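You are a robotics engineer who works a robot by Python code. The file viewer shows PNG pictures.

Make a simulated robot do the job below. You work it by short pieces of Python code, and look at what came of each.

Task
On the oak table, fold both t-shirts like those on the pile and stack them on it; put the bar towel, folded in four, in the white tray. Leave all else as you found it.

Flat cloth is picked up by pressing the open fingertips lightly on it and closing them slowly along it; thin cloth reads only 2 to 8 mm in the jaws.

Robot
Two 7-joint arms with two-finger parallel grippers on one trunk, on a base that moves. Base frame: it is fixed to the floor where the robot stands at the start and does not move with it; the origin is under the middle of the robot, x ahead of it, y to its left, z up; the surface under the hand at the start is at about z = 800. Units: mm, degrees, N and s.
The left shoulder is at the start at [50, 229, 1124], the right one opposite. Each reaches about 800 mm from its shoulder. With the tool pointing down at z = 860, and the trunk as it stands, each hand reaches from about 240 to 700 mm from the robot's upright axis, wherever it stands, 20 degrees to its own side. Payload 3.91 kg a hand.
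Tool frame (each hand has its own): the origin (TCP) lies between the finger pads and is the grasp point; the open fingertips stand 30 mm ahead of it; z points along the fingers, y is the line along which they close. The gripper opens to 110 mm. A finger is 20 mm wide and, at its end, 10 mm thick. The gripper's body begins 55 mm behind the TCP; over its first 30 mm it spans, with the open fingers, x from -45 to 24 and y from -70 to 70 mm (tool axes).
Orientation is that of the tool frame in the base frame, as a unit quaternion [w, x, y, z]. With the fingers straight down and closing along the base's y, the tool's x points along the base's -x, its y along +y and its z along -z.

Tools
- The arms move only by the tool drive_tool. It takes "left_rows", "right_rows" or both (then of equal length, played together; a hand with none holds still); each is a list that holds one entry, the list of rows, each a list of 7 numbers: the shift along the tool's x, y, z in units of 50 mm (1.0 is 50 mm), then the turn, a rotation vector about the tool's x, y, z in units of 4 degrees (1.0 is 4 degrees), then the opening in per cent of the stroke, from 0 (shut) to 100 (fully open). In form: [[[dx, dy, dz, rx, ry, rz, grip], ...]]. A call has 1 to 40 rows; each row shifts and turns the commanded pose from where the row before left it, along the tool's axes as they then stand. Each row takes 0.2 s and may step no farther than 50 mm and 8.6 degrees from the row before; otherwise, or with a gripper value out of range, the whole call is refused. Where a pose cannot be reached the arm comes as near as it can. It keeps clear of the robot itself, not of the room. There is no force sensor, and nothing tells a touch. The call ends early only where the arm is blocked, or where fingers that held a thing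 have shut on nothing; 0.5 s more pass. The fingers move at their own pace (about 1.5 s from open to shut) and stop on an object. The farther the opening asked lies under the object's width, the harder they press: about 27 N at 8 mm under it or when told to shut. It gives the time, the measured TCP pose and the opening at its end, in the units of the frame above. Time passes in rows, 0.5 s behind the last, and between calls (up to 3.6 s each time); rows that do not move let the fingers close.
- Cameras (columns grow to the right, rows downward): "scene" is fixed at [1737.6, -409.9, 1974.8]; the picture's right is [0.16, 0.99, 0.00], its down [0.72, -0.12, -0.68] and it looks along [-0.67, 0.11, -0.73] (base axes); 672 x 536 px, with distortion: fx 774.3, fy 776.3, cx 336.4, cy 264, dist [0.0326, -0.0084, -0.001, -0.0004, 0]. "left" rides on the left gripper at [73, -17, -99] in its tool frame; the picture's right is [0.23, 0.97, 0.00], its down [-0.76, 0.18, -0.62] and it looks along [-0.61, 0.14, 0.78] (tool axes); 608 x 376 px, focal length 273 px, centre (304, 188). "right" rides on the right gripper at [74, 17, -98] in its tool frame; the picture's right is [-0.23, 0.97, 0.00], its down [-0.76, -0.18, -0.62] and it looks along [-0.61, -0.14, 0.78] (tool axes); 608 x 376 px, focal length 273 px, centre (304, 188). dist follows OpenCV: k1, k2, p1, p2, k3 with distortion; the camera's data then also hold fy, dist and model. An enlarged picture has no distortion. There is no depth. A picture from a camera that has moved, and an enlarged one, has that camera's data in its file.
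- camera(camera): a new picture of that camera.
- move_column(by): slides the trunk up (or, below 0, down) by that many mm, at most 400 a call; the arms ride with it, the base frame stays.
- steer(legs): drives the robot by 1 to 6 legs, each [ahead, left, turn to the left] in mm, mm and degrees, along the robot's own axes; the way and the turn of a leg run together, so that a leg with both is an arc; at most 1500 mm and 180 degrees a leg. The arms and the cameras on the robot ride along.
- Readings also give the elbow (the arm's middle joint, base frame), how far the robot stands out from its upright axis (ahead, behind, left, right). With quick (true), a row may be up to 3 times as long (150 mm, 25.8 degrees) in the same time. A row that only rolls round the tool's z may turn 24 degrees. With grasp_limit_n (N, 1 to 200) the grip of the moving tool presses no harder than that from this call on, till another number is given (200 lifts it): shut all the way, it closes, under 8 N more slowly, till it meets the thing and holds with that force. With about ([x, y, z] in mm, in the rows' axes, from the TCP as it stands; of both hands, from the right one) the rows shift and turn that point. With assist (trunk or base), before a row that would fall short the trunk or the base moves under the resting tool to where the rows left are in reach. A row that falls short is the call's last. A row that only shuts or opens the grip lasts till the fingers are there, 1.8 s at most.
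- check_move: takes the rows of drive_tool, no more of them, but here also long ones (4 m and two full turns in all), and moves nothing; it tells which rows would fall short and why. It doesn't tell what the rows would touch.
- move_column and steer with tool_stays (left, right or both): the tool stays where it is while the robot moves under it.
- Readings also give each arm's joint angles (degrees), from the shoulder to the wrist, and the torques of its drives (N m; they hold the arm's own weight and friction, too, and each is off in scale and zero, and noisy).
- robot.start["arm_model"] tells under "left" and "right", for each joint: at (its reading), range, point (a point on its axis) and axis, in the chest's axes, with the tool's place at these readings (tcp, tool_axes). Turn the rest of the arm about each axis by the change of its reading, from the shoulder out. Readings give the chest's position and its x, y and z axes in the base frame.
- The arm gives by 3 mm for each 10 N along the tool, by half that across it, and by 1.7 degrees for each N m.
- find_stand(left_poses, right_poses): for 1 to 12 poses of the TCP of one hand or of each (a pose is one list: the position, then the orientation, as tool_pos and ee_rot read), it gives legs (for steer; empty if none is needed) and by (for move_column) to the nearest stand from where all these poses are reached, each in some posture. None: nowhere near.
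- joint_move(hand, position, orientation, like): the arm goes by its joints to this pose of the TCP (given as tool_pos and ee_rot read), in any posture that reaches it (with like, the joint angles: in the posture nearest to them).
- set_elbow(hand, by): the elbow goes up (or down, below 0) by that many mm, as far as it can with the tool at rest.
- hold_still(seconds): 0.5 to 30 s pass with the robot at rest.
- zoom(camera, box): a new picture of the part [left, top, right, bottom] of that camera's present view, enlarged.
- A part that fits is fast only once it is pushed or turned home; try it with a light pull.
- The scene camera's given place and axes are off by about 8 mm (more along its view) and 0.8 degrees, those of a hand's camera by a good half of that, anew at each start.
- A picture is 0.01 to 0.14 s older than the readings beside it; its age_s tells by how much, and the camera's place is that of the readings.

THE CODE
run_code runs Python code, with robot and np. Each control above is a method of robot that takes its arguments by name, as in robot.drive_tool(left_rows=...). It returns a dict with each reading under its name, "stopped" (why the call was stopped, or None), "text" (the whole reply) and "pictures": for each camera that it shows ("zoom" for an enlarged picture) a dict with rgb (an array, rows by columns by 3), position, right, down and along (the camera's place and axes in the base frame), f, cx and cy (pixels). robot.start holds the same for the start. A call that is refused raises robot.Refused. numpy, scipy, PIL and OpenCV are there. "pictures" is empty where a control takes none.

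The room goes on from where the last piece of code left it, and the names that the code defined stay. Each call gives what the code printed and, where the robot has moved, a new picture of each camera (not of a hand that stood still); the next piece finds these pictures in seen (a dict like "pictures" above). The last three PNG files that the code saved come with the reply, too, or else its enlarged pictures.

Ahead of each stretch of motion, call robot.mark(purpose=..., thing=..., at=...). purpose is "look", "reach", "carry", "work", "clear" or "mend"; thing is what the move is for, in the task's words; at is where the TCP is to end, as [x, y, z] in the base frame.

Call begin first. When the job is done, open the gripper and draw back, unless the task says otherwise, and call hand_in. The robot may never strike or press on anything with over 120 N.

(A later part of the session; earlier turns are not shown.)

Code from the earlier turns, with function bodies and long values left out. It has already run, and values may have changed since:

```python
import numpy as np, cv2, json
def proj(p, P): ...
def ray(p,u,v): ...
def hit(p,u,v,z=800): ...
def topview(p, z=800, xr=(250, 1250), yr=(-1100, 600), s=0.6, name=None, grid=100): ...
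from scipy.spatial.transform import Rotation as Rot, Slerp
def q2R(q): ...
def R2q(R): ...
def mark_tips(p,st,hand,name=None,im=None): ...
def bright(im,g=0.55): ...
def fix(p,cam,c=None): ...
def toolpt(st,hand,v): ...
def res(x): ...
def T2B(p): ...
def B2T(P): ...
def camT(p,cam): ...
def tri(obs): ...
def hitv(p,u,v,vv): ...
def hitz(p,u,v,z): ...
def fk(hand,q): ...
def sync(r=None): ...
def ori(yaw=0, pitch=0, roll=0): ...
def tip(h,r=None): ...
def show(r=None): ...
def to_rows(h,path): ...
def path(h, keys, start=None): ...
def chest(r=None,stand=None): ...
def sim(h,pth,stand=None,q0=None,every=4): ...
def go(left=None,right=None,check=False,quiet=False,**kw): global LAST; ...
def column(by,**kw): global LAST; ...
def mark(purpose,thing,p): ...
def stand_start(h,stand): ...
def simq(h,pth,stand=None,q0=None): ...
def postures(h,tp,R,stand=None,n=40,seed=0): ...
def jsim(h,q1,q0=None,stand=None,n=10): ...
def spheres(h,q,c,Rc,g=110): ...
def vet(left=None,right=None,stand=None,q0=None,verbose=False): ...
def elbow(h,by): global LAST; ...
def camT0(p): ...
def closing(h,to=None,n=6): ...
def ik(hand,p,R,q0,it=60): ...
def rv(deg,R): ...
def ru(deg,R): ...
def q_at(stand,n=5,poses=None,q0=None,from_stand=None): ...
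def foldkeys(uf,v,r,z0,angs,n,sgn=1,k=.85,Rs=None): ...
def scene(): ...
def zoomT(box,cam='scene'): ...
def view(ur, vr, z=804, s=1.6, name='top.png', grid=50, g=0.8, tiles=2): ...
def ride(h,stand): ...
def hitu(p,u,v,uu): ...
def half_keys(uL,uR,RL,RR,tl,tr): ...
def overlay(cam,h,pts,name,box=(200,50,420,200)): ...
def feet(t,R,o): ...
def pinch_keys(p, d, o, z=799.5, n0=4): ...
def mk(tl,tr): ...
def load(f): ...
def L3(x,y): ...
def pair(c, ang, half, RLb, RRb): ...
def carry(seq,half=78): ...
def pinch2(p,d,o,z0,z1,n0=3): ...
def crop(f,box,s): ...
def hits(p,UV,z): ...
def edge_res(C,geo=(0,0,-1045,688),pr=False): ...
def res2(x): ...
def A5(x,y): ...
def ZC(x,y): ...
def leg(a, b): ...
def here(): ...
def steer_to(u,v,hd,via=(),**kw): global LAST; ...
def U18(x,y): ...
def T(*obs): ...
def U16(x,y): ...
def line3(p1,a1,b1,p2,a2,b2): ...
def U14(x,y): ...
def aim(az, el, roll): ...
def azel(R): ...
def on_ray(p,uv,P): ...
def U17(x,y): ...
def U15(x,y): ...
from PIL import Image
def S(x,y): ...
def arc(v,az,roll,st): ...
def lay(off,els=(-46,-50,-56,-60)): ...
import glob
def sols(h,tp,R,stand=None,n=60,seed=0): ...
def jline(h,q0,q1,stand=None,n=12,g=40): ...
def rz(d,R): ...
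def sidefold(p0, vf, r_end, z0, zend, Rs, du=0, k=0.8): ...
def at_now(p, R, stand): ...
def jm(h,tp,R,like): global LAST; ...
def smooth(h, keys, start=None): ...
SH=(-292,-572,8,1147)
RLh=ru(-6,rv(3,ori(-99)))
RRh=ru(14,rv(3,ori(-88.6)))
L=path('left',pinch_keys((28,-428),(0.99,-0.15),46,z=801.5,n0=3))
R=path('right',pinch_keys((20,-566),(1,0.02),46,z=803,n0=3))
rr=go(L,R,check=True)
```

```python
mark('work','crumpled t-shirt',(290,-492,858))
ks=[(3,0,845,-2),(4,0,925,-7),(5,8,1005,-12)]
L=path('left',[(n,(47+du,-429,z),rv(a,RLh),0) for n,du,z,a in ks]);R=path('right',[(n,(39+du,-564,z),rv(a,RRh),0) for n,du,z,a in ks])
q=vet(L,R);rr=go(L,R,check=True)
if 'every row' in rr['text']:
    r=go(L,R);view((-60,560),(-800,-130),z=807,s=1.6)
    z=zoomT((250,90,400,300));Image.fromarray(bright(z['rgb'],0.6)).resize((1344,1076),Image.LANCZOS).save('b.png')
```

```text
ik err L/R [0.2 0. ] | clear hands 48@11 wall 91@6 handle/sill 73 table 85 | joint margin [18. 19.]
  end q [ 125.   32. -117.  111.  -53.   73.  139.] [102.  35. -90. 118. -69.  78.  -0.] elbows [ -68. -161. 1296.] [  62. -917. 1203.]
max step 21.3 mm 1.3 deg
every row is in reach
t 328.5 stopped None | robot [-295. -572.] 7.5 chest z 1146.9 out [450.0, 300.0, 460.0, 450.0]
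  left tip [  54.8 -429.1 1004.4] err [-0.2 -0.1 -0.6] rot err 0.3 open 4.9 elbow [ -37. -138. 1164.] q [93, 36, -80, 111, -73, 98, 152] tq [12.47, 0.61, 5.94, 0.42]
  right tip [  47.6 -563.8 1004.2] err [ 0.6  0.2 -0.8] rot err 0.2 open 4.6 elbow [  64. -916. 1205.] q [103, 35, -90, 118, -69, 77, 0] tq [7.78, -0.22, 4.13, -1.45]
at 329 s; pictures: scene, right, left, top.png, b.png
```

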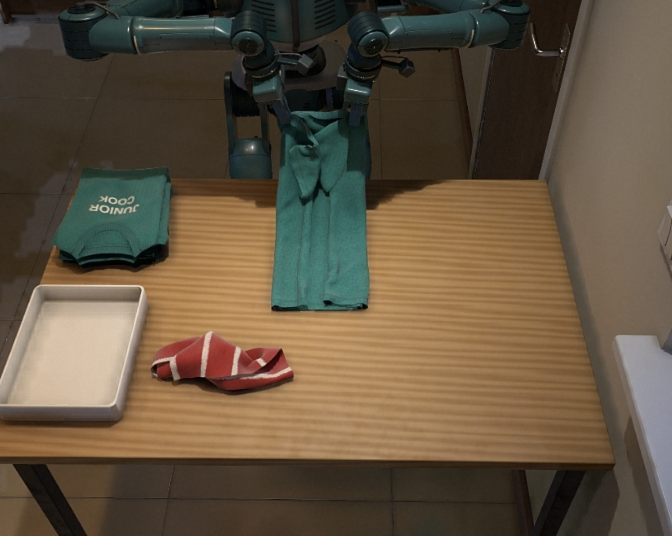

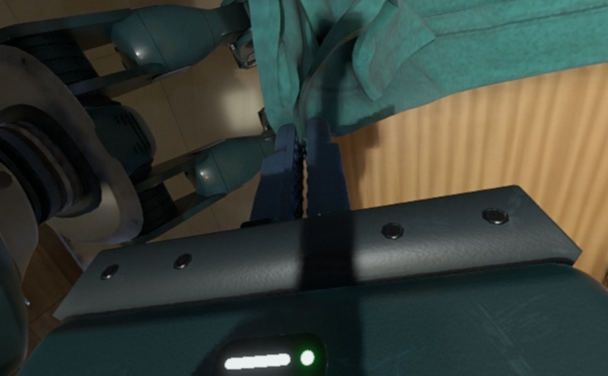

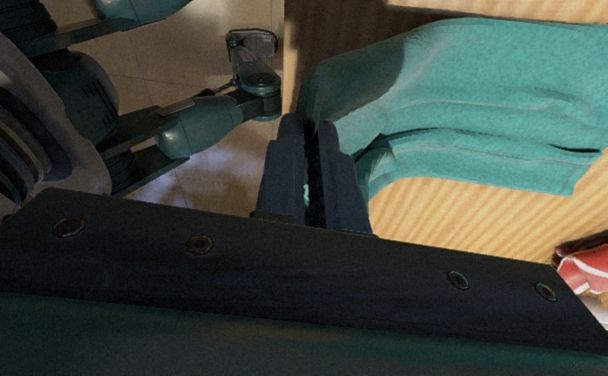

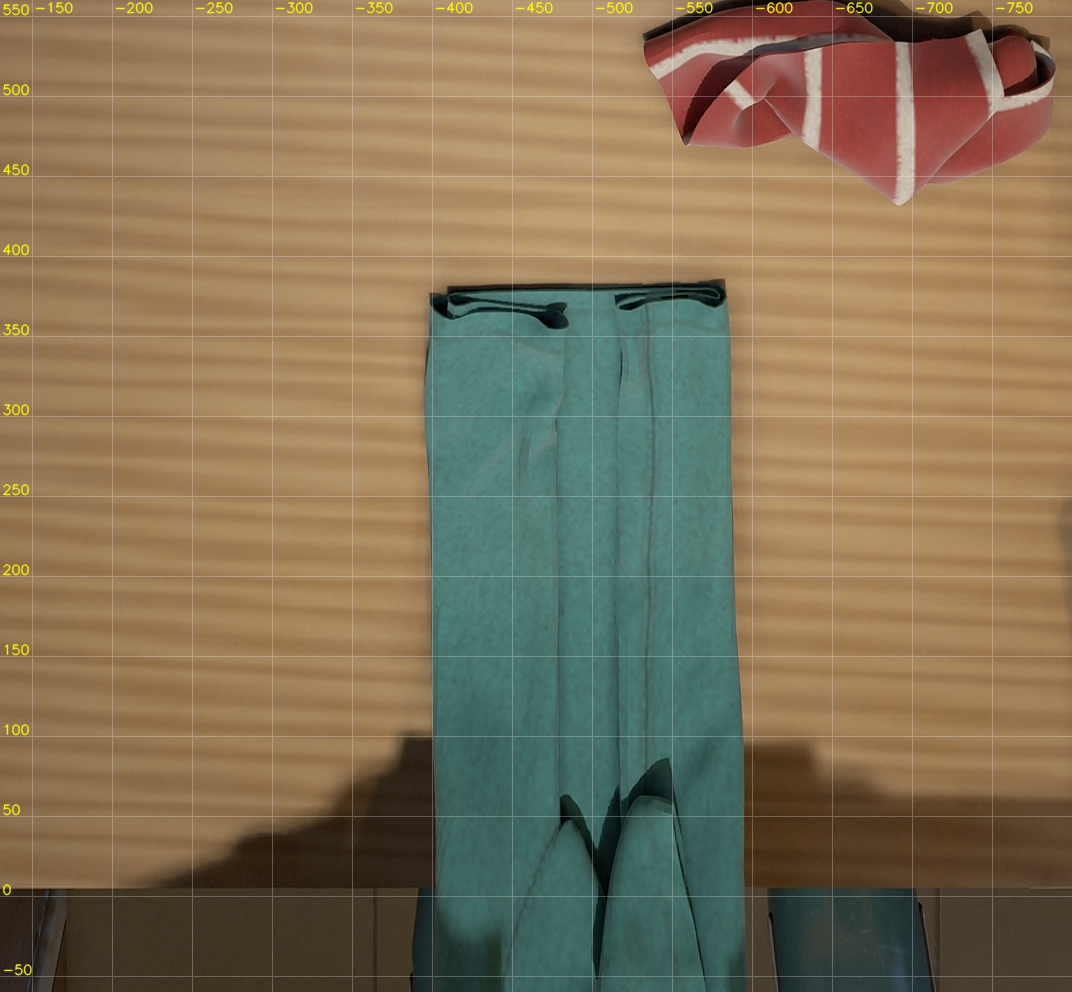

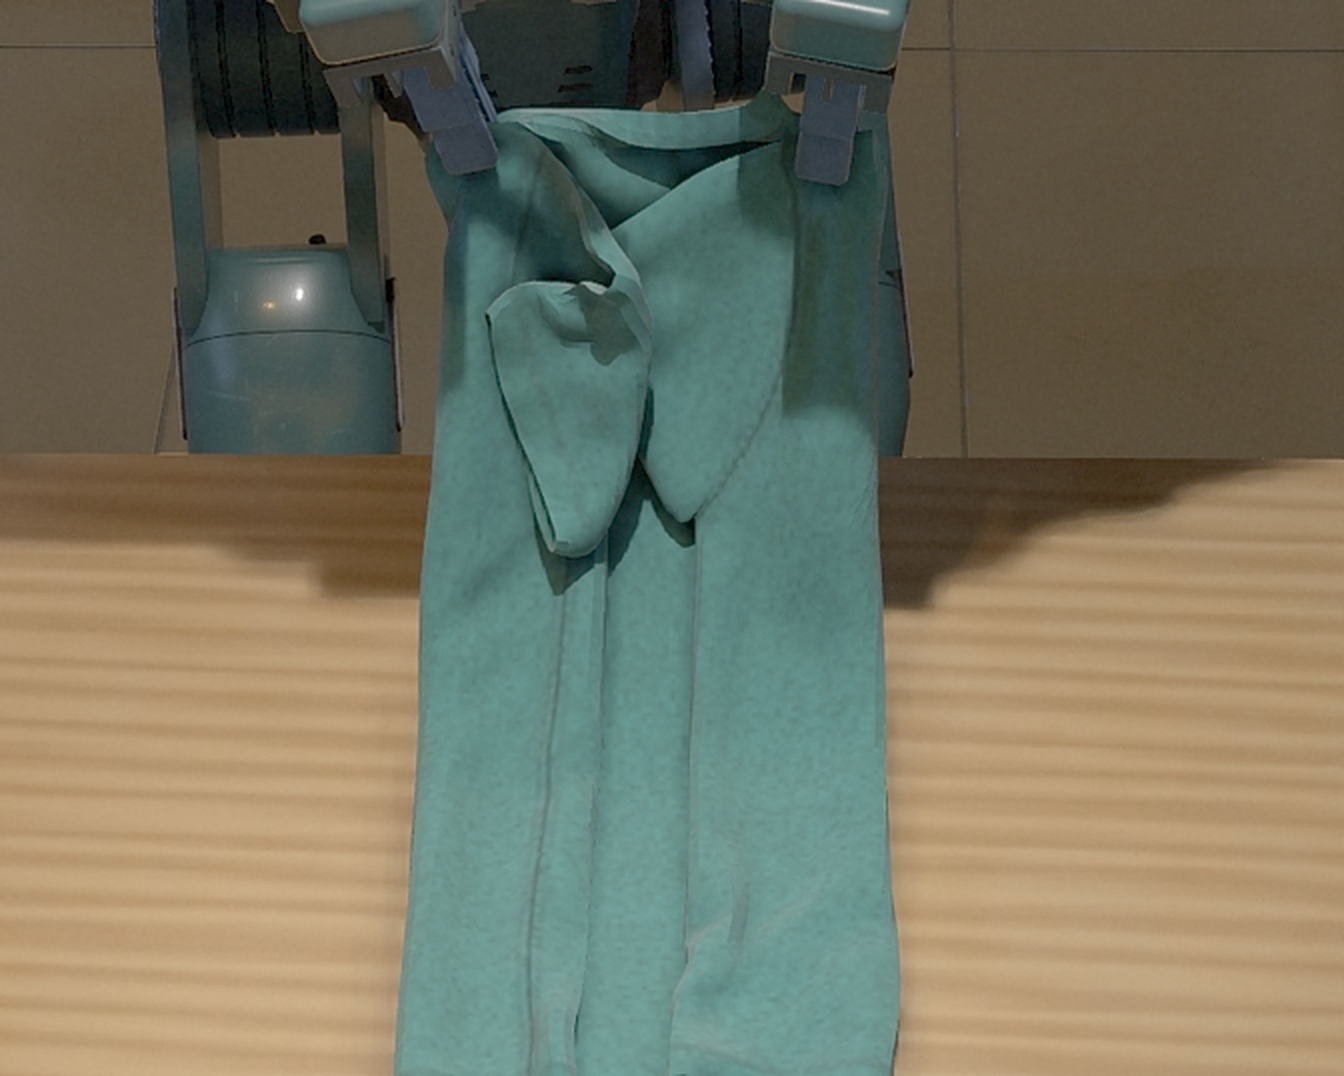

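```python
z=zoomT((45,160,185,275));Image.fromarray(bright(z['rgb'],0.55)).resize((1344,1076),Image.LANCZOS).save('b.png')
view((0,340),(-1080,-760),z=856,s=3,g=0.6,tiles=1)
print(sorted(glob.glob('pics/*'))[:12])
```

```text
['pics/000_left.json', 'pics/000_left.png', 'pics/000_right.json', 'pics/000_right.png', 'pics/000_scene.json', 'pics/000_scene.png', 'pics/001_left.json', 'pics/001_left.png', 'pics/001_right.json', 'pics/001_right.png', 'pics/001_scene.json', 'pics/001_scene.png']
at 329 s; pictures: b.png, top.png
```

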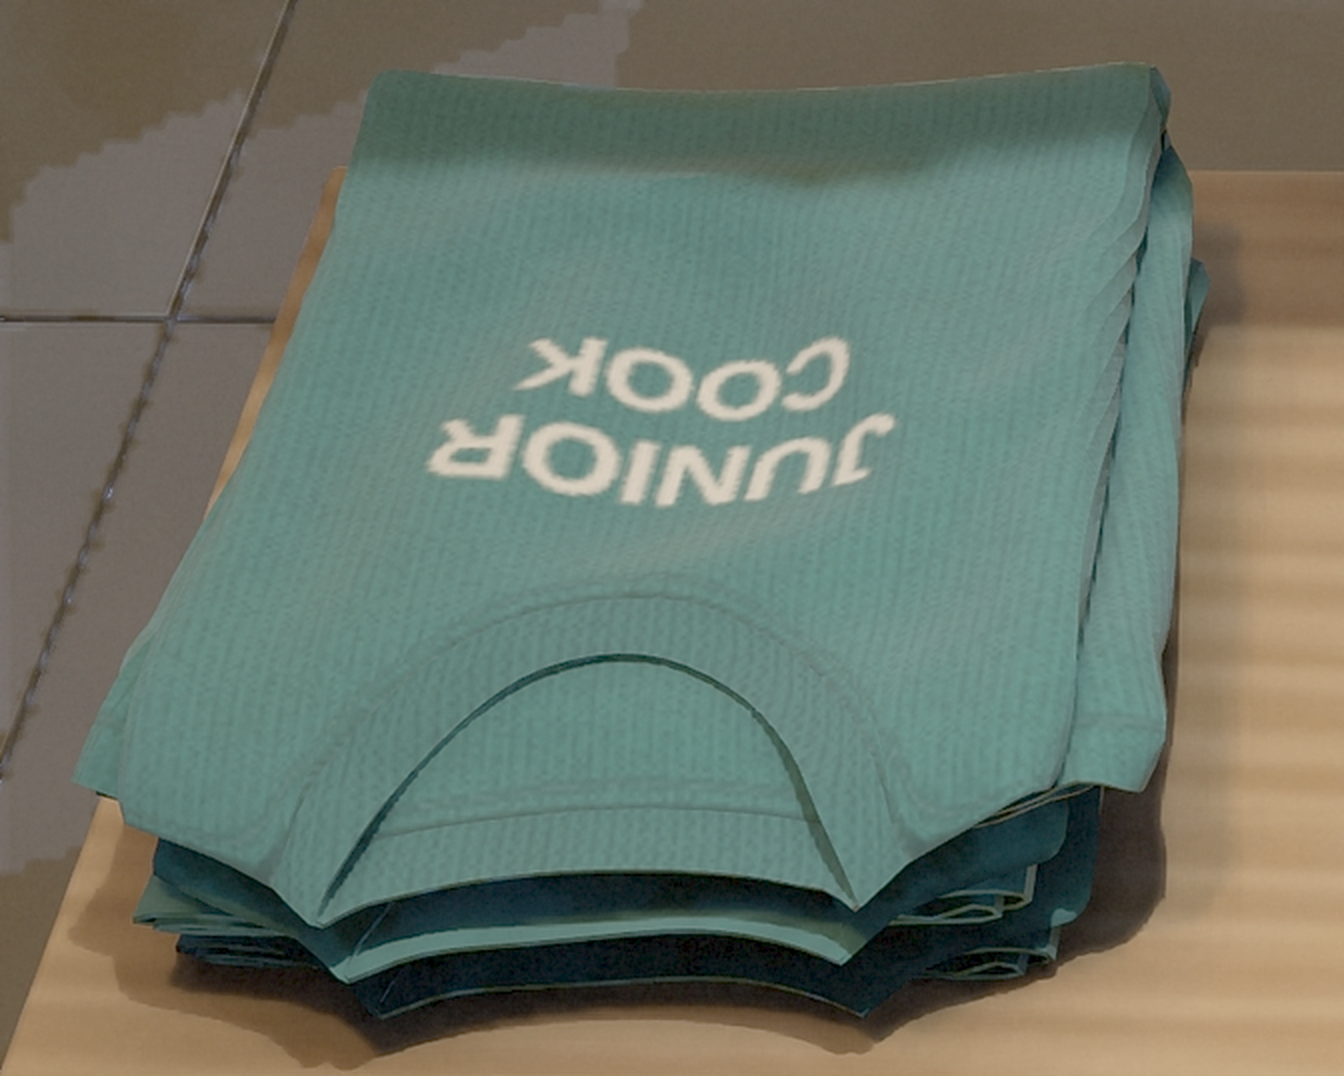

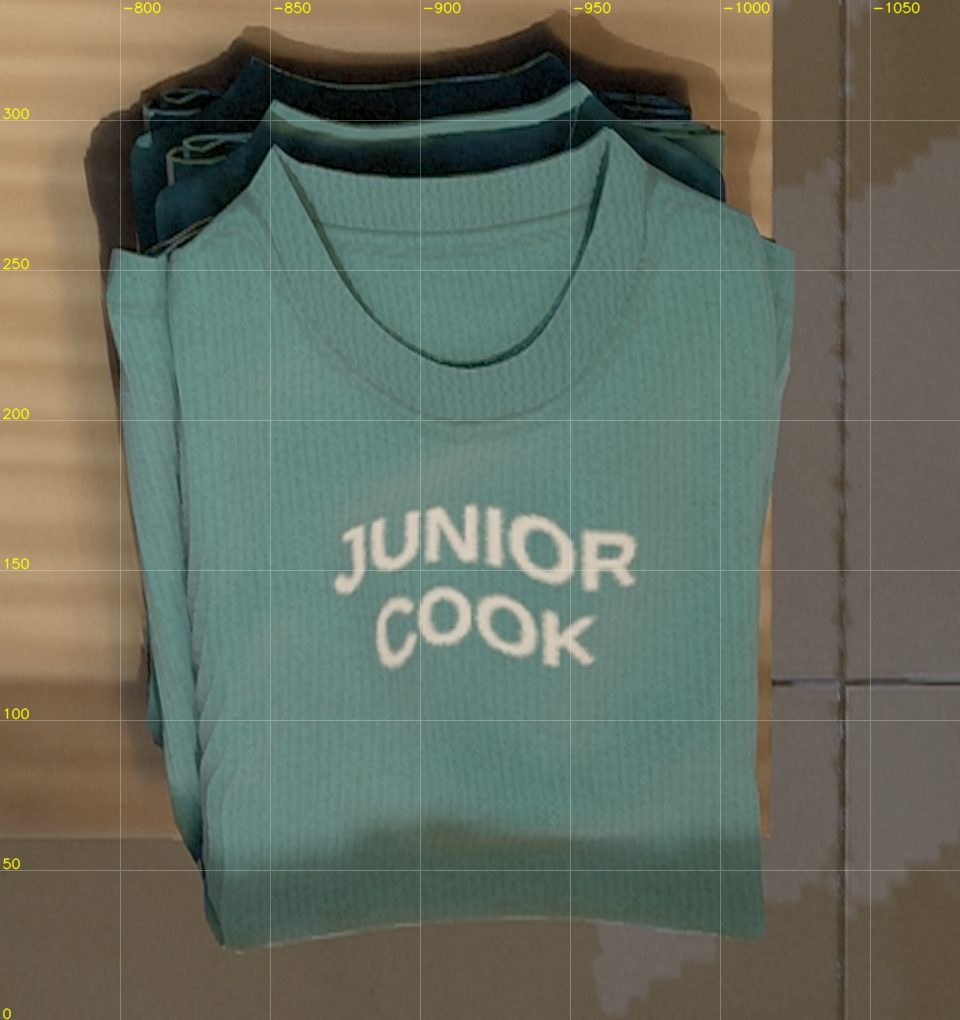

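```python
ks=[(4,150,1012,-12),(4,238,965,-7),(4,296,893,0),(4,324,836,7)]
L=path('left',[(n,(u+6,-428,z),rv(a,RLh),0) for n,u,z,a in ks]);R=path('right',[(n,(u+2,-563,z),rv(a,RRh),0) for n,u,z,a in ks])
q=vet(L,R);rr=go(L,R,check=True)
if 'every row' in rr['text']:
    r=go(L,R);view((60,460),(-700,-300),z=812,s=2.4)
    z=zoomT((250,200,400,330));Image.fromarray(bright(z['rgb'],0.6)).resize((1344,1076),Image.LANCZOS).save('b.png')
```

```text
ik err L/R [0.1 0. ] | clear hands 49@0 wall 112@0 handle/sill 189 table 101 | joint margin [23. 32.]
  end q [  88.    7. -110.   45.  -76.   63.  110.] [  84.   19. -100.   63.  -89.   60.  -41.] elbows [  30. -280. 1129.] [  91. -833. 1112.]
max step 28.2 mm 1.8 deg
every row is in reach
t 333.0 stopped None | robot [-295. -572.] 7.5 chest z 1146.3 out [680.0, 300.0, 320.0, 380.0]
  left tip [ 330.  -428.1  835.9] err [ 0.  -0.1 -0.1] rot err 0.1 open 4.9 elbow [  24. -274. 1092.] q [80, 8, -89, 45, -97, 71, 111] tq [17.56, 0.68, 4.42, 1.55]
  right tip [ 326.  -563.1  835.2] err [-0.  -0.1 -0.8] rot err 0.1 open 4.6 elbow [  91. -833. 1110.] q [84, 19, -99, 62, -89, 60, -41] tq [11.73, 0.44, 3.57, -0.2]
at 333 s; pictures: scene, right, left, top.png, b.png
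```

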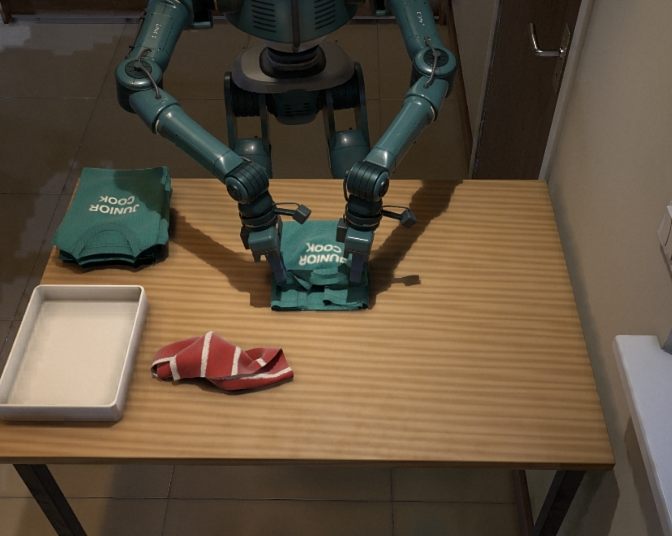

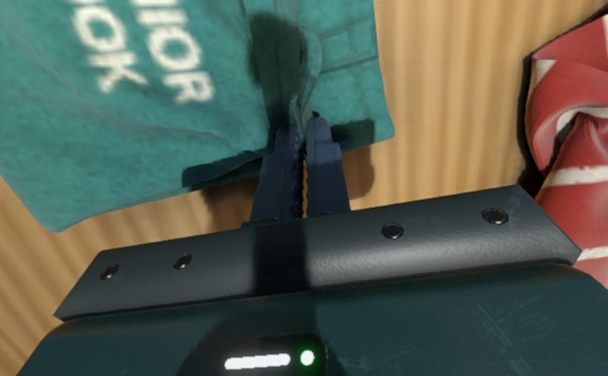

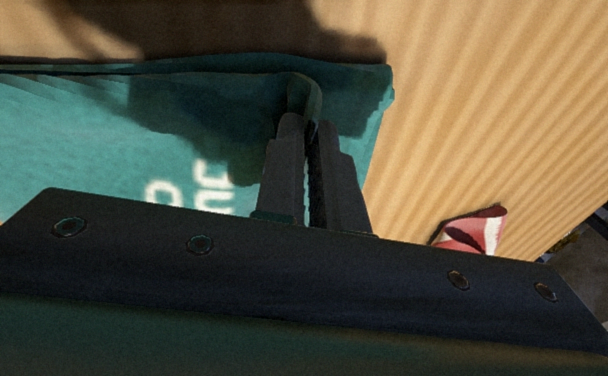

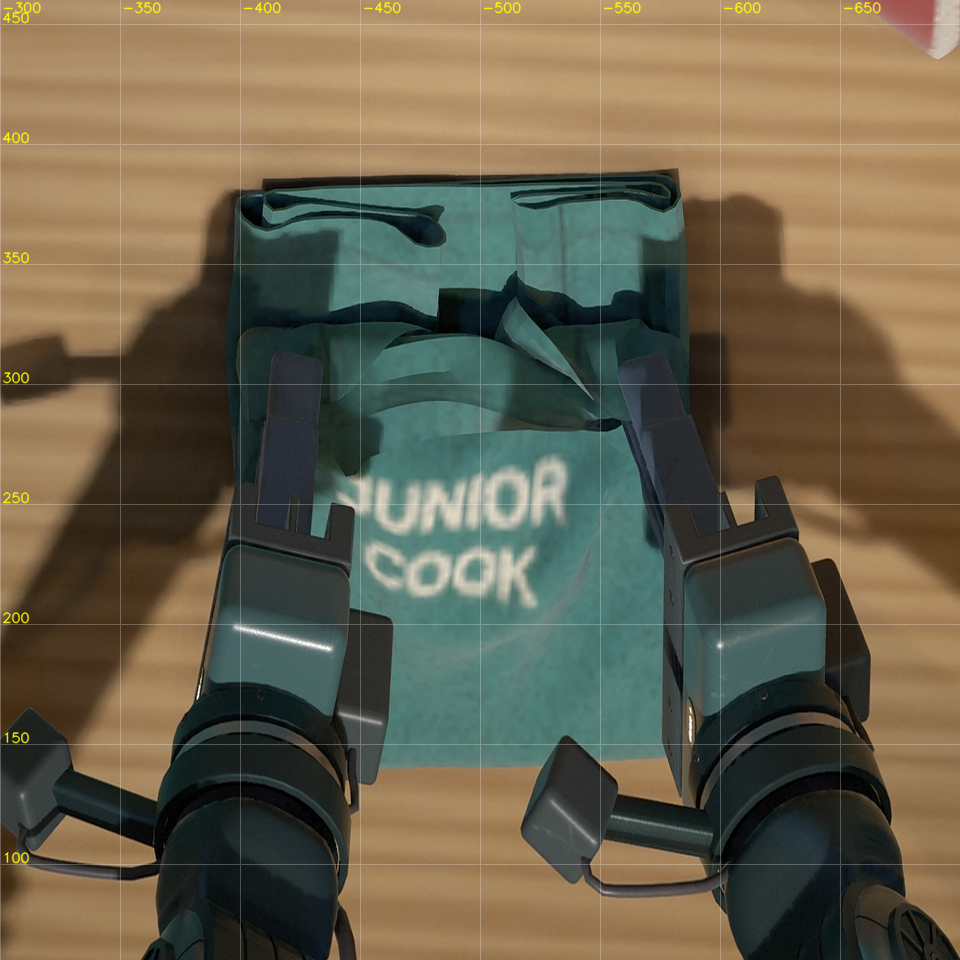

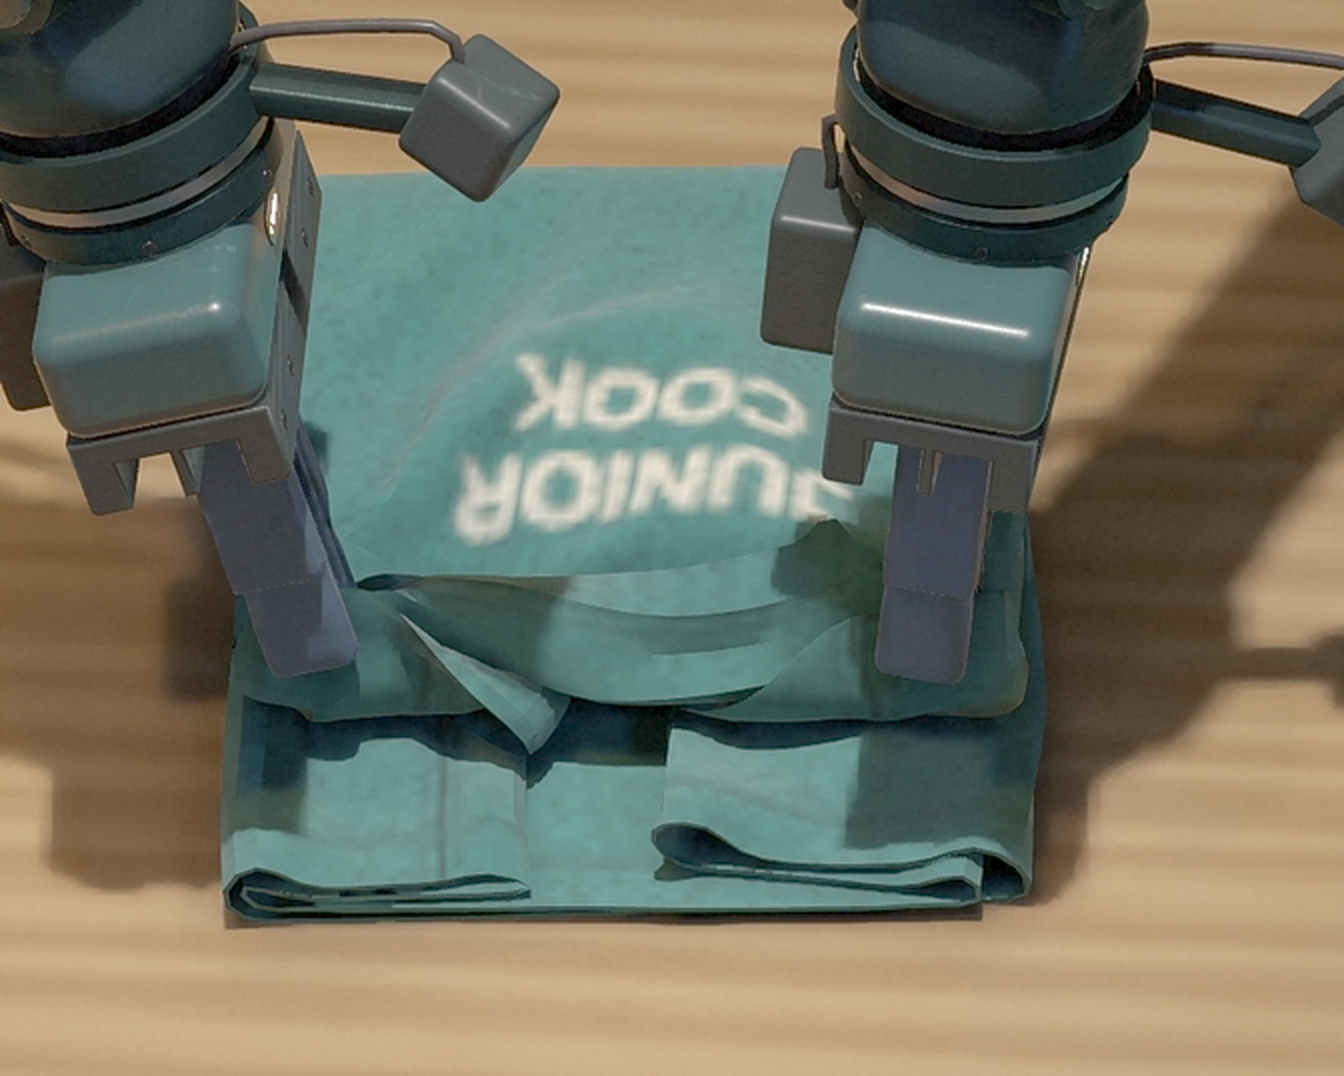

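```python
mark('clear','crumpled t-shirt',(330,-495,900))
RLh2=ru(-3,RLh);RRh2=ru(3,RRh)
L=path('left',[(2,(335,-428,829),rv(8,RLh),None),(3,(347,-432,829),rv(10,RLh2),26),(5,(406,-438,830),rv(20,RLh2),26),(3,(396,-432,880),rv(18,RLh2),36)])
R=path('right',[(2,(331,-563,830),rv(8,RRh),None),(3,(343,-559,830),rv(10,RRh2),26),(5,(402,-553,831),rv(18,RRh2),26),(3,(392,-560,880),rv(16,RRh2),36)])
q=vet(L,R);rr=go(L,R,check=True)
if 'every row' in rr['text']:
    r=go(L,R);view((60,460),(-700,-300),z=818,s=2.4)
    z=zoomT((250,200,400,330));Image.fromarray(bright(z['rgb'],0.6)).resize((1344,1076),Image.LANCZOS).save('b.png')
```

```text
ik err L/R [8.8 0.2] | clear hands 46@9 wall 241@0 handle/sill 234 table 81 | joint margin [ 3. 35.]
  end q [ 84. -11. -89.   5. -86.  64.  86.] [ 86.  16. -96.  51. -89.  57. -50.] elbows [  31. -376. 1115.] [  94. -815. 1121.]
max step 24.2 mm 2.0 deg
every row is in reach
t 336.1 stopped None | robot [-295. -572.] 7.5 chest z 1146.2 out [730.0, 300.0, 300.0, 360.0]
  left tip [ 396.4 -431.   879.8] err [ 0.4  1.  -0.2] rot err 0.2 open 35.7 elbow [  32. -308. 1108.] q [83, 2, -86, 30, -96, 63, 101] tq [18.32, 0.08, 3.5, 1.91]
  right tip [ 391.6 -561.2  879.4] err [-0.4 -1.2 -0.6] rot err 0.1 open 36.2 elbow [  94. -816. 1120.] q [85, 16, -96, 52, -90, 57, -50] tq [11.89, -0.07, 3.68, -0.39]
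at 336 s; pictures: scene, right, left, top.png, b.png
```

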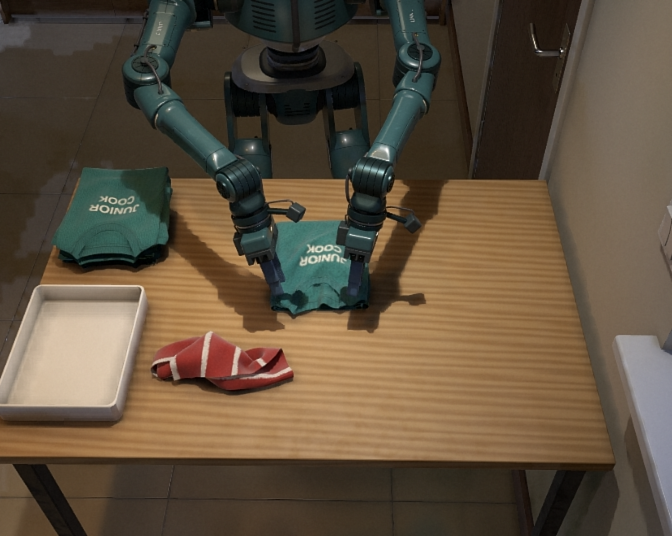

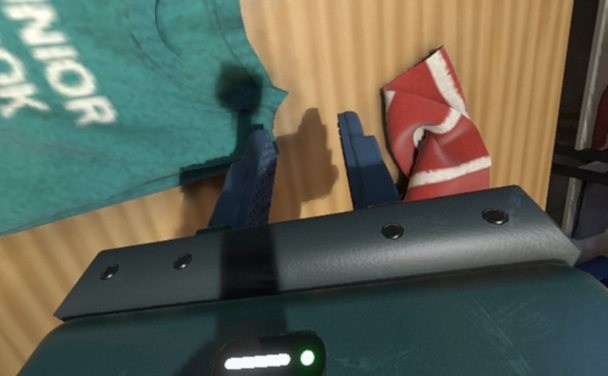

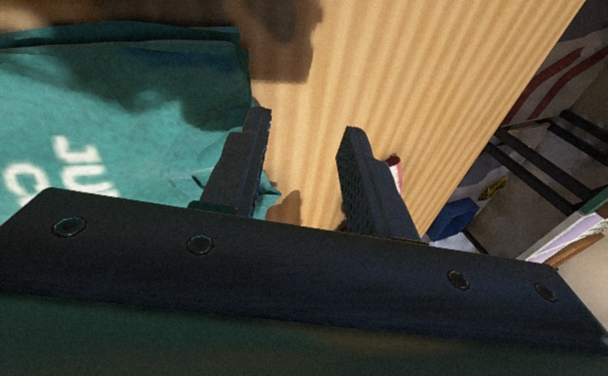

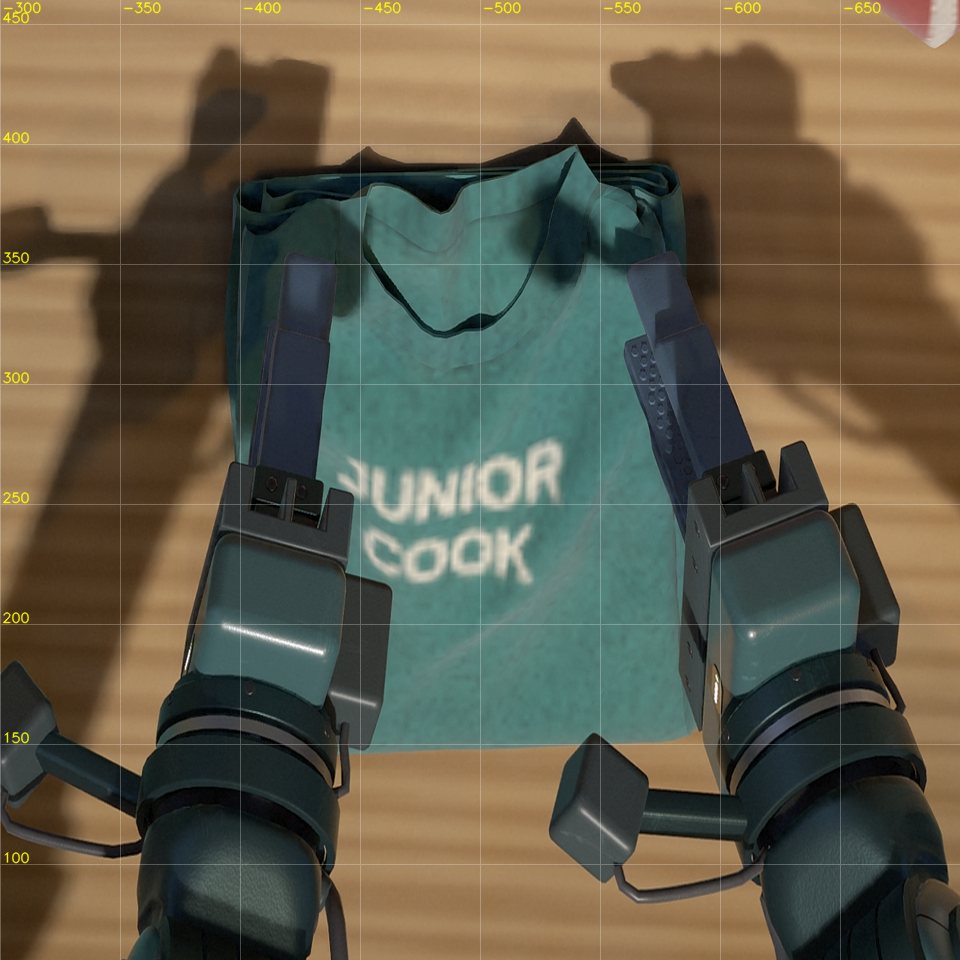

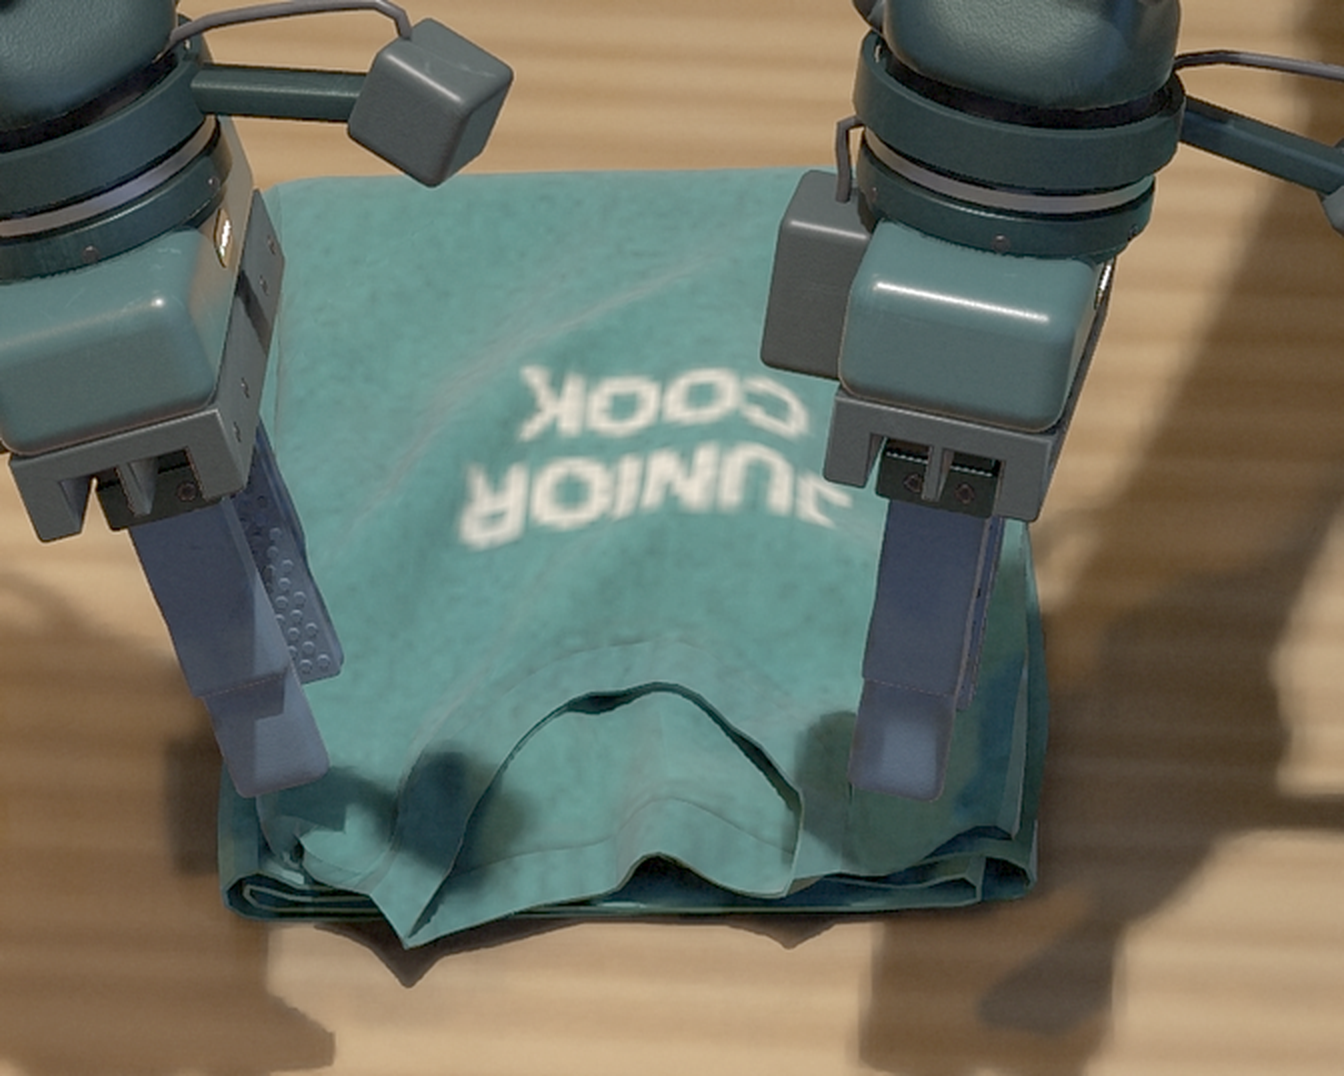

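```python
RLc=ru(-2,rv(9,ori(-91)));RRc=ru(11,rv(9,ori(-89)))
mark('reach','folded t-shirt',(160,-493,835))
L=smooth('left',[(6,(215,-421,878),None,None),(4,(163,-420,838),RLc,42)]);R=smooth('right',[(6,(210,-566,878),None,None),(4,(158,-568,838),RRc,42)])
q=vet(L,R);rr=go(L,R,check=True)
if 'every row' in rr['text']:
    go(L,R)
    for h in ('left','right'):
        p_=tip(h);q_=camT(robot.camera(camera=h)['pictures'][h],h)
        im=topview(q_,z=811,xr=(80,240),yr=(round(p_[1],-1)-80,round(p_[1],-1)+80),s=5,grid=20)
        Image.fromarray(bright(np.array(im),0.6)).save(h+'.png')
    view((60,460),(-700,-300),z=818,s=2.4)
```

```text
ik err L/R [0.1 0. ] | clear hands 44@9 wall 141@7 handle/sill 127 table 105 | joint margin [19. 37.]
  end q [  56.   27.  -64.  101. -124.   96.  144.] [  88.   31. -106.  107. -105.   63.   -2.] elbows [ -53. -180.  997.] [  78. -895. 1133.]
max step 38.9 mm 1.7 deg
every row is in reach
t 339.1 stopped None | robot [-295. -572.] 7.5 chest z 1150.7 out [520.0, 300.0, 440.0, 430.0]
  left tip [ 163.3 -420.   838. ] err [ 0.3  0.  -0. ] rot err 0.2 open 41.8 elbow [ -26. -158. 1101.] q [80, 32, -95, 100, -107, 76, 153] tq [13.84, 0.18, 6.29, 1.89]
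  right tip [ 157.5 -568.3  836.7] err [-0.5 -0.3 -1.3] rot err 0.2 open 42.3 elbow [  79. -894. 1136.] q [88, 30, -106, 107, -106, 63, -2] tq [9.26, 0.59, 4.26, 0.15]
at 339 s; pictures: scene, right, left, left.png, right.png, top.png
```

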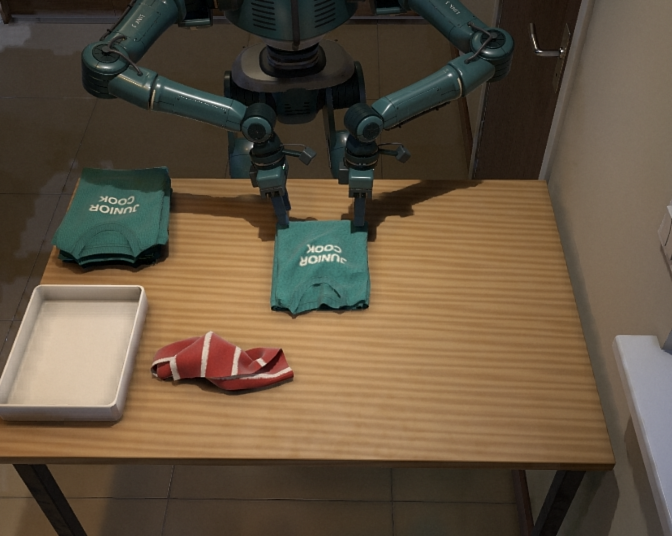

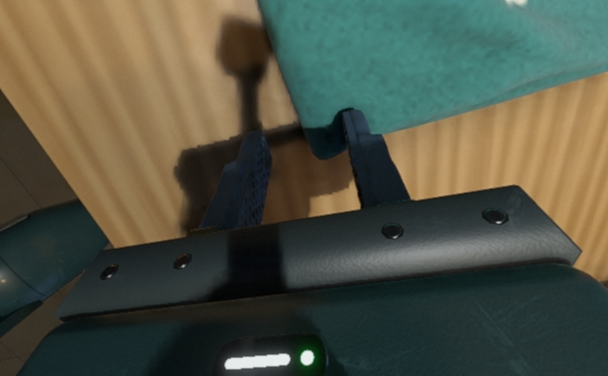

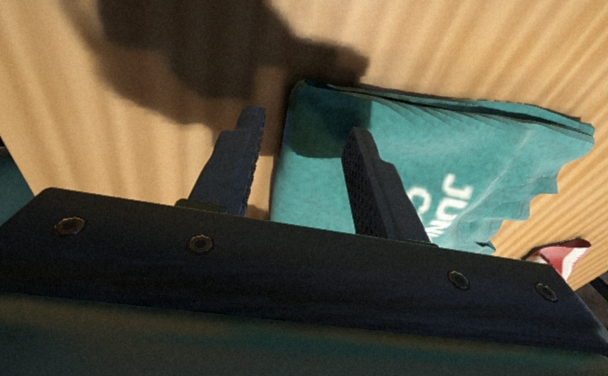

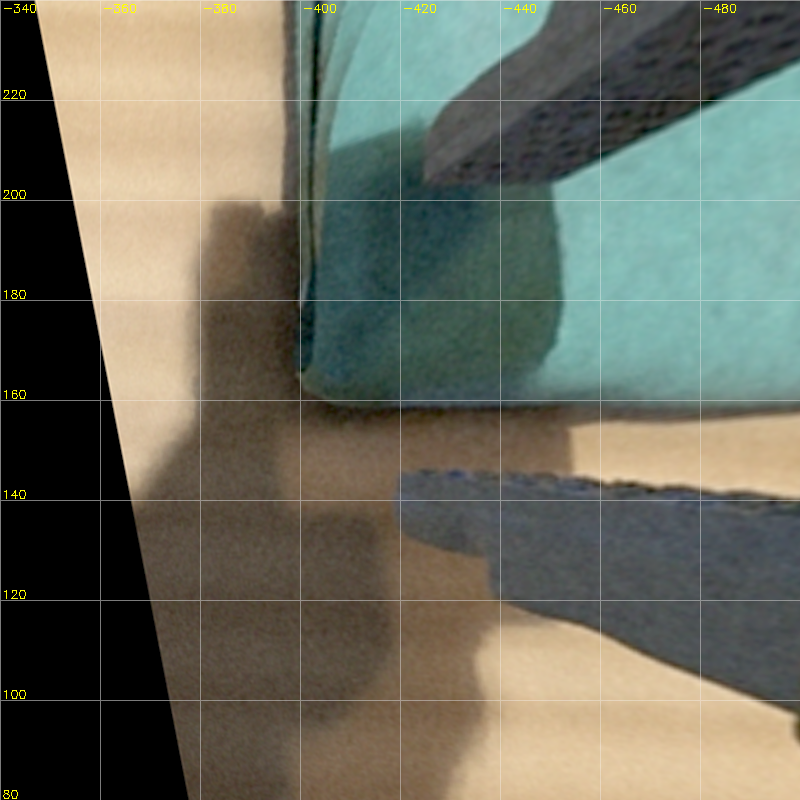

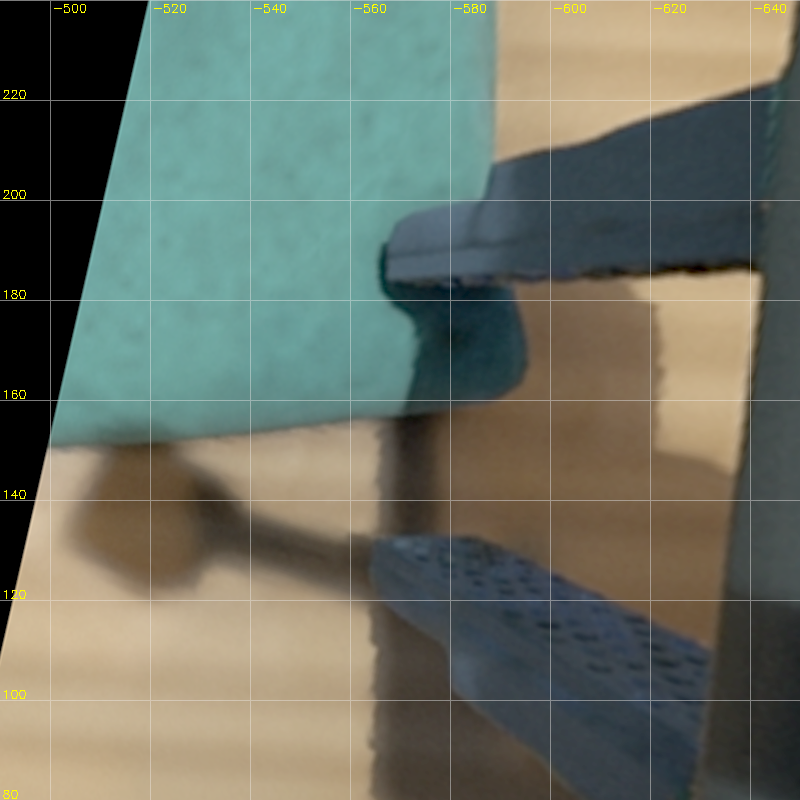

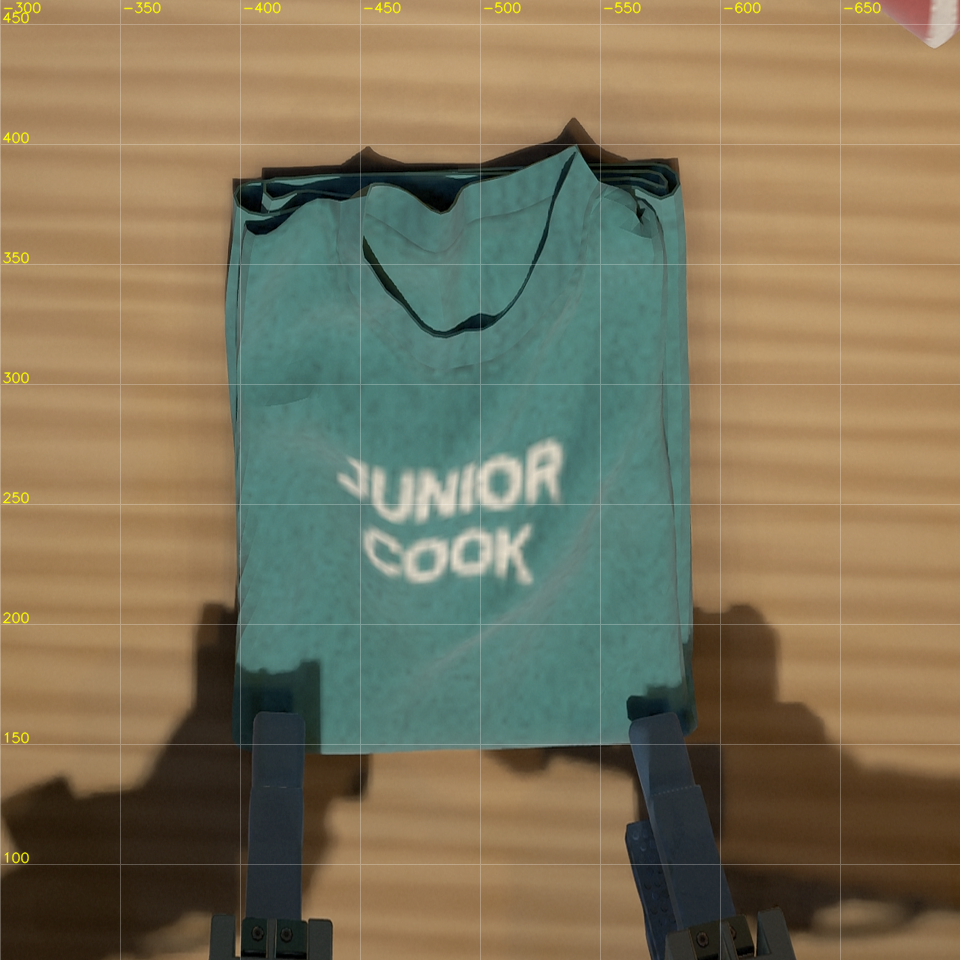

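```python
Lp=path('left',pinch2((168,-419),(1,0),42,804.5,803));Rp=path('right',pinch2((166,-571),(1,0),42,806,804.5))
q=vet(Lp,Rp)
def pairk(seq,half=76,spl=(2,10)):
    kl=[];kr=[]
    for n,c,yaw,tilt,g in seq:
        Z=Rot.from_euler('z',yaw,degrees=True).as_matrix();c=np.array(c,float);d=Z@np.array([0,half,0.])
        kl.append((n,c+d,Z@rv(tilt,ru(-spl[0],ori(-90))),g));kr.append((n,c-d,Z@rv(tilt,ru(spl[1],ori(-90))),g))
    return kl,kr
for SP in [(-300,-1090,20,1147),(-320,-1010,14,1147),(-335,-960,8,1147),(-320,-1010,14,1200)]:
    print(SP)
    cpos,Rn=at_now((285,-921,1135),np.eye(3),SP);yw=np.degrees(np.arctan2(Rn[1,0],Rn[0,0]));print(cpos.round(),round(yw,1))
    kl,kr=pairk([(2,(195,-495,830),0,8,0),(4,(222,-497,915),0,8,0),(7,cpos,yw,20,0)])
    L=path('left',kl,start=Lp[-1]);R=path('right',kr,start=Rp[-1]);q1=vet(L,R,q0=q)
    seq=[(3,(291,-921,1077),0,20,0),(2,(262,-921,1056),0,20,0),(2,(215,-921,1028),0,22,0),(3,(150,-921,975),0,24,0),(3,(95,-921,918),0,26,0),(2,(66,-921,882),0,27,0),(2,(57,-921,872),0,27,0),(3,(48,-921,884),0,24,32),(4,(14,-921,882),0,15,38),(4,(10,-921,950),0,8,45)]
    kl,kr=pairk(seq);s0l,s0r=pairk([(0,(285,-921,1135),0,20,0)])
    vet(path('left',kl,start=s0l[0][1:]),path('right',kr,start=s0r[0][1:]),stand=SP,q0=q1)
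```

```text
ik err L/R [0.  0.2] | clear hands 47@0 wall 127@0 handle/sill 125 table 71 | joint margin [22. 39.]
  end q [  53.   25.  -63.   93. -129.   92.  139.] [  85.   29. -108.  100. -107.   59.   -6.] elbows [ -56. -194.  983.] [  79. -888. 1118.]
(-300, -1090, 20, 1147)
[ 313. -531. 1139.] -12.4
ik err L/R [0.2 0. ] | clear hands 45@9 wall 155@4 handle/sill 142 table 83 | joint margin [22. 28.]
  end q [107.   6. -81.  47. -90.  90. 112.] [115.  26. -93.  78. -85.  87. -19.] elbows [  17. -285. 1244.] [  59. -874. 1272.]
ik err L/R [0.2 0.2] | clear hands 47@4 wall 551@27 handle/sill 497 table 118 | joint margin [13. 13.]
  end q [ 85.  45. -81. 126. -95.  91. 151.] [101.  24. -96. 129. -95.  79.  36.] elbows [-182. -586. 1131.] [  131. -1292.  1202.]
(-320, -1010, 14, 1147)
[ 317. -550. 1139.] -6.4
ik err L/R [0.2 0. ] | clear hands 46@9 wall 155@4 handle/sill 142 table 83 | joint margin [22. 29.]
  end q [108.   4. -83.  48. -91.  90. 120.] [114.  29. -92.  77. -84.  86. -29.] elbows [  17. -297. 1249.] [  57. -889. 1265.]
ik err L/R [0.2 0.2] | clear hands 47@20 wall 519@27 handle/sill 469 table 118 | joint margin [7. 6.]
  end q [ 84.  35. -80. 126. -97.  94. 165.] [ 106.   35. -101.  135.  -94.   74.   24.] elbows [-111. -554. 1125.] [   71. -1317.  1215.]
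(-335, -960, 8, 1147)
[ 326. -536. 1139.] -0.4
ik err L/R [0.2 0. ] | clear hands 47@8 wall 155@4 handle/sill 142 table 83 | joint margin [22. 30.]
  end q [109.   5. -85.  48. -90.  90. 126.] [113.  26. -92.  70. -83.  85. -38.] elbows [  15. -291. 1253.] [  64. -871. 1261.]
ik err L/R [0.2 0.2] | clear hands 47@20 wall 518@26 handle/sill 467 table 118 | joint margin [1. 7.]
  end q [  70.   28.  -65.  125. -105.  109.  171.] [ 107.   40. -104.  134.  -92.   71.   11.] elbows [ -69. -562. 1058.] [    9. -1330.  1217.]
(-320, -1010, 14, 1200)
[ 317. -550. 1086.] -6.4
ik err L/R [0.1 0. ] | clear hands 46@9 wall 155@4 handle/sill 142 table 83 | joint margin [22. 35.]
  end q [  99.    7.  -76.   56. -101.   90.  124.] [110.  31. -95.  82. -88.  80. -26.] elbows [  26. -280. 1204.] [  62. -900. 1243.]
ik err L/R [0.2 0.2] | clear hands 47@2 wall 531@27 handle/sill 477 table 118 | joint margin [10.  9.]
  end q [  65.   33.  -71.  126. -112.  101.  161.] [  98.   35. -106.  135. -105.   72.   26.] elbows [-125. -566. 1092.] [   79. -1311.  1230.]
at 339 s; pictures: none, as the robot has not moved
```

```python
SP=(-308,-1088,20,1147)
rr=go(Lp,Rp,check=True)
if 'every row' in rr['text']:
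    r=go(Lp,Rp)
    if min(r['left_opening'],r['right_opening'])>4:
        mark('carry','folded t-shirt',(45,-921,898))
        cpos,Rn=at_now((285,-921,1135),np.eye(3),SP);yw=np.degrees(np.arctan2(Rn[1,0],Rn[0,0]))
        kl,kr=pairk([(2,(192,-495,832),0,9,0),(4,(222,-497,920),0,9,0),(4,(285,-510,1050),yw/2,15,0),(4,cpos,yw,20,0)])
        L=path('left',kl);R=path('right',kr);vet(L,R);rr=go(L,R,check=True)
        if 'every row' in rr['text']:
            go(L,R)
            z=zoomT((220,110,400,310));Image.fromarray(bright(z['rgb'],0.6)).resize((1344,1076),Image.LANCZOS).save('b.png')
```

```text
max step 10.7 mm 0.0 deg
every row is in reach
t 341.5 stopped None | robot [-295. -572.] 7.5 chest z 1150.7 out [540.0, 300.0, 420.0, 430.0]
  left tip [ 184.1 -421.6  808.9] err [ 1.1 -2.6  5.9] rot err 0.8 open 7.5 elbow [ -21. -170. 1085.] q [77, 29, -95, 93, -109, 72, 149] tq [9.4, 2.07, 2.77, 0.85]
  right tip [ 179.7 -571.3  807.2] err [-1.3 -0.3  2.7] rot err 0.3 open 7.0 elbow [  79. -889. 1118.] q [84, 30, -107, 100, -106, 59, -7] tq [7.69, 0.67, 3.16, -0.2]
ik err L/R [0.2 0. ] | clear hands 46@7 wall 139@0 handle/sill 141 table 84 | joint margin [21. 28.]
  end q [107.   4. -81.  42. -91.  90. 110.] [115.  26. -93.  76. -85.  87. -21.] elbows [  17. -299. 1245.] [  59. -873. 1270.]
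max step 40.0 mm 2.2 deg
every row is in reach
t 344.9 stopped None | robot [-295. -572.] 7.5 chest z 1150.1 out [670.0, 300.0, 300.0, 410.0]
  left tip [ 337.4 -461.1 1139.8] err [1.6 0.3 0.1] rot err 0.2 open 7.5 elbow [  20. -300. 1244.] q [107, 3, -80, 42, -92, 90, 110] tq [16.88, 1.81, 3.89, 0.78]
  right tip [ 303.1 -610.5 1139.4] err [ 0.1 -0.6 -0.2] rot err 0.2 open 6.7 elbow [  61. -874. 1268.] q [114, 26, -92, 77, -86, 87, -21] tq [10.33, 0.68, 3.88, -1.68]
at 345 s; pictures: scene, right, left, b.png
```

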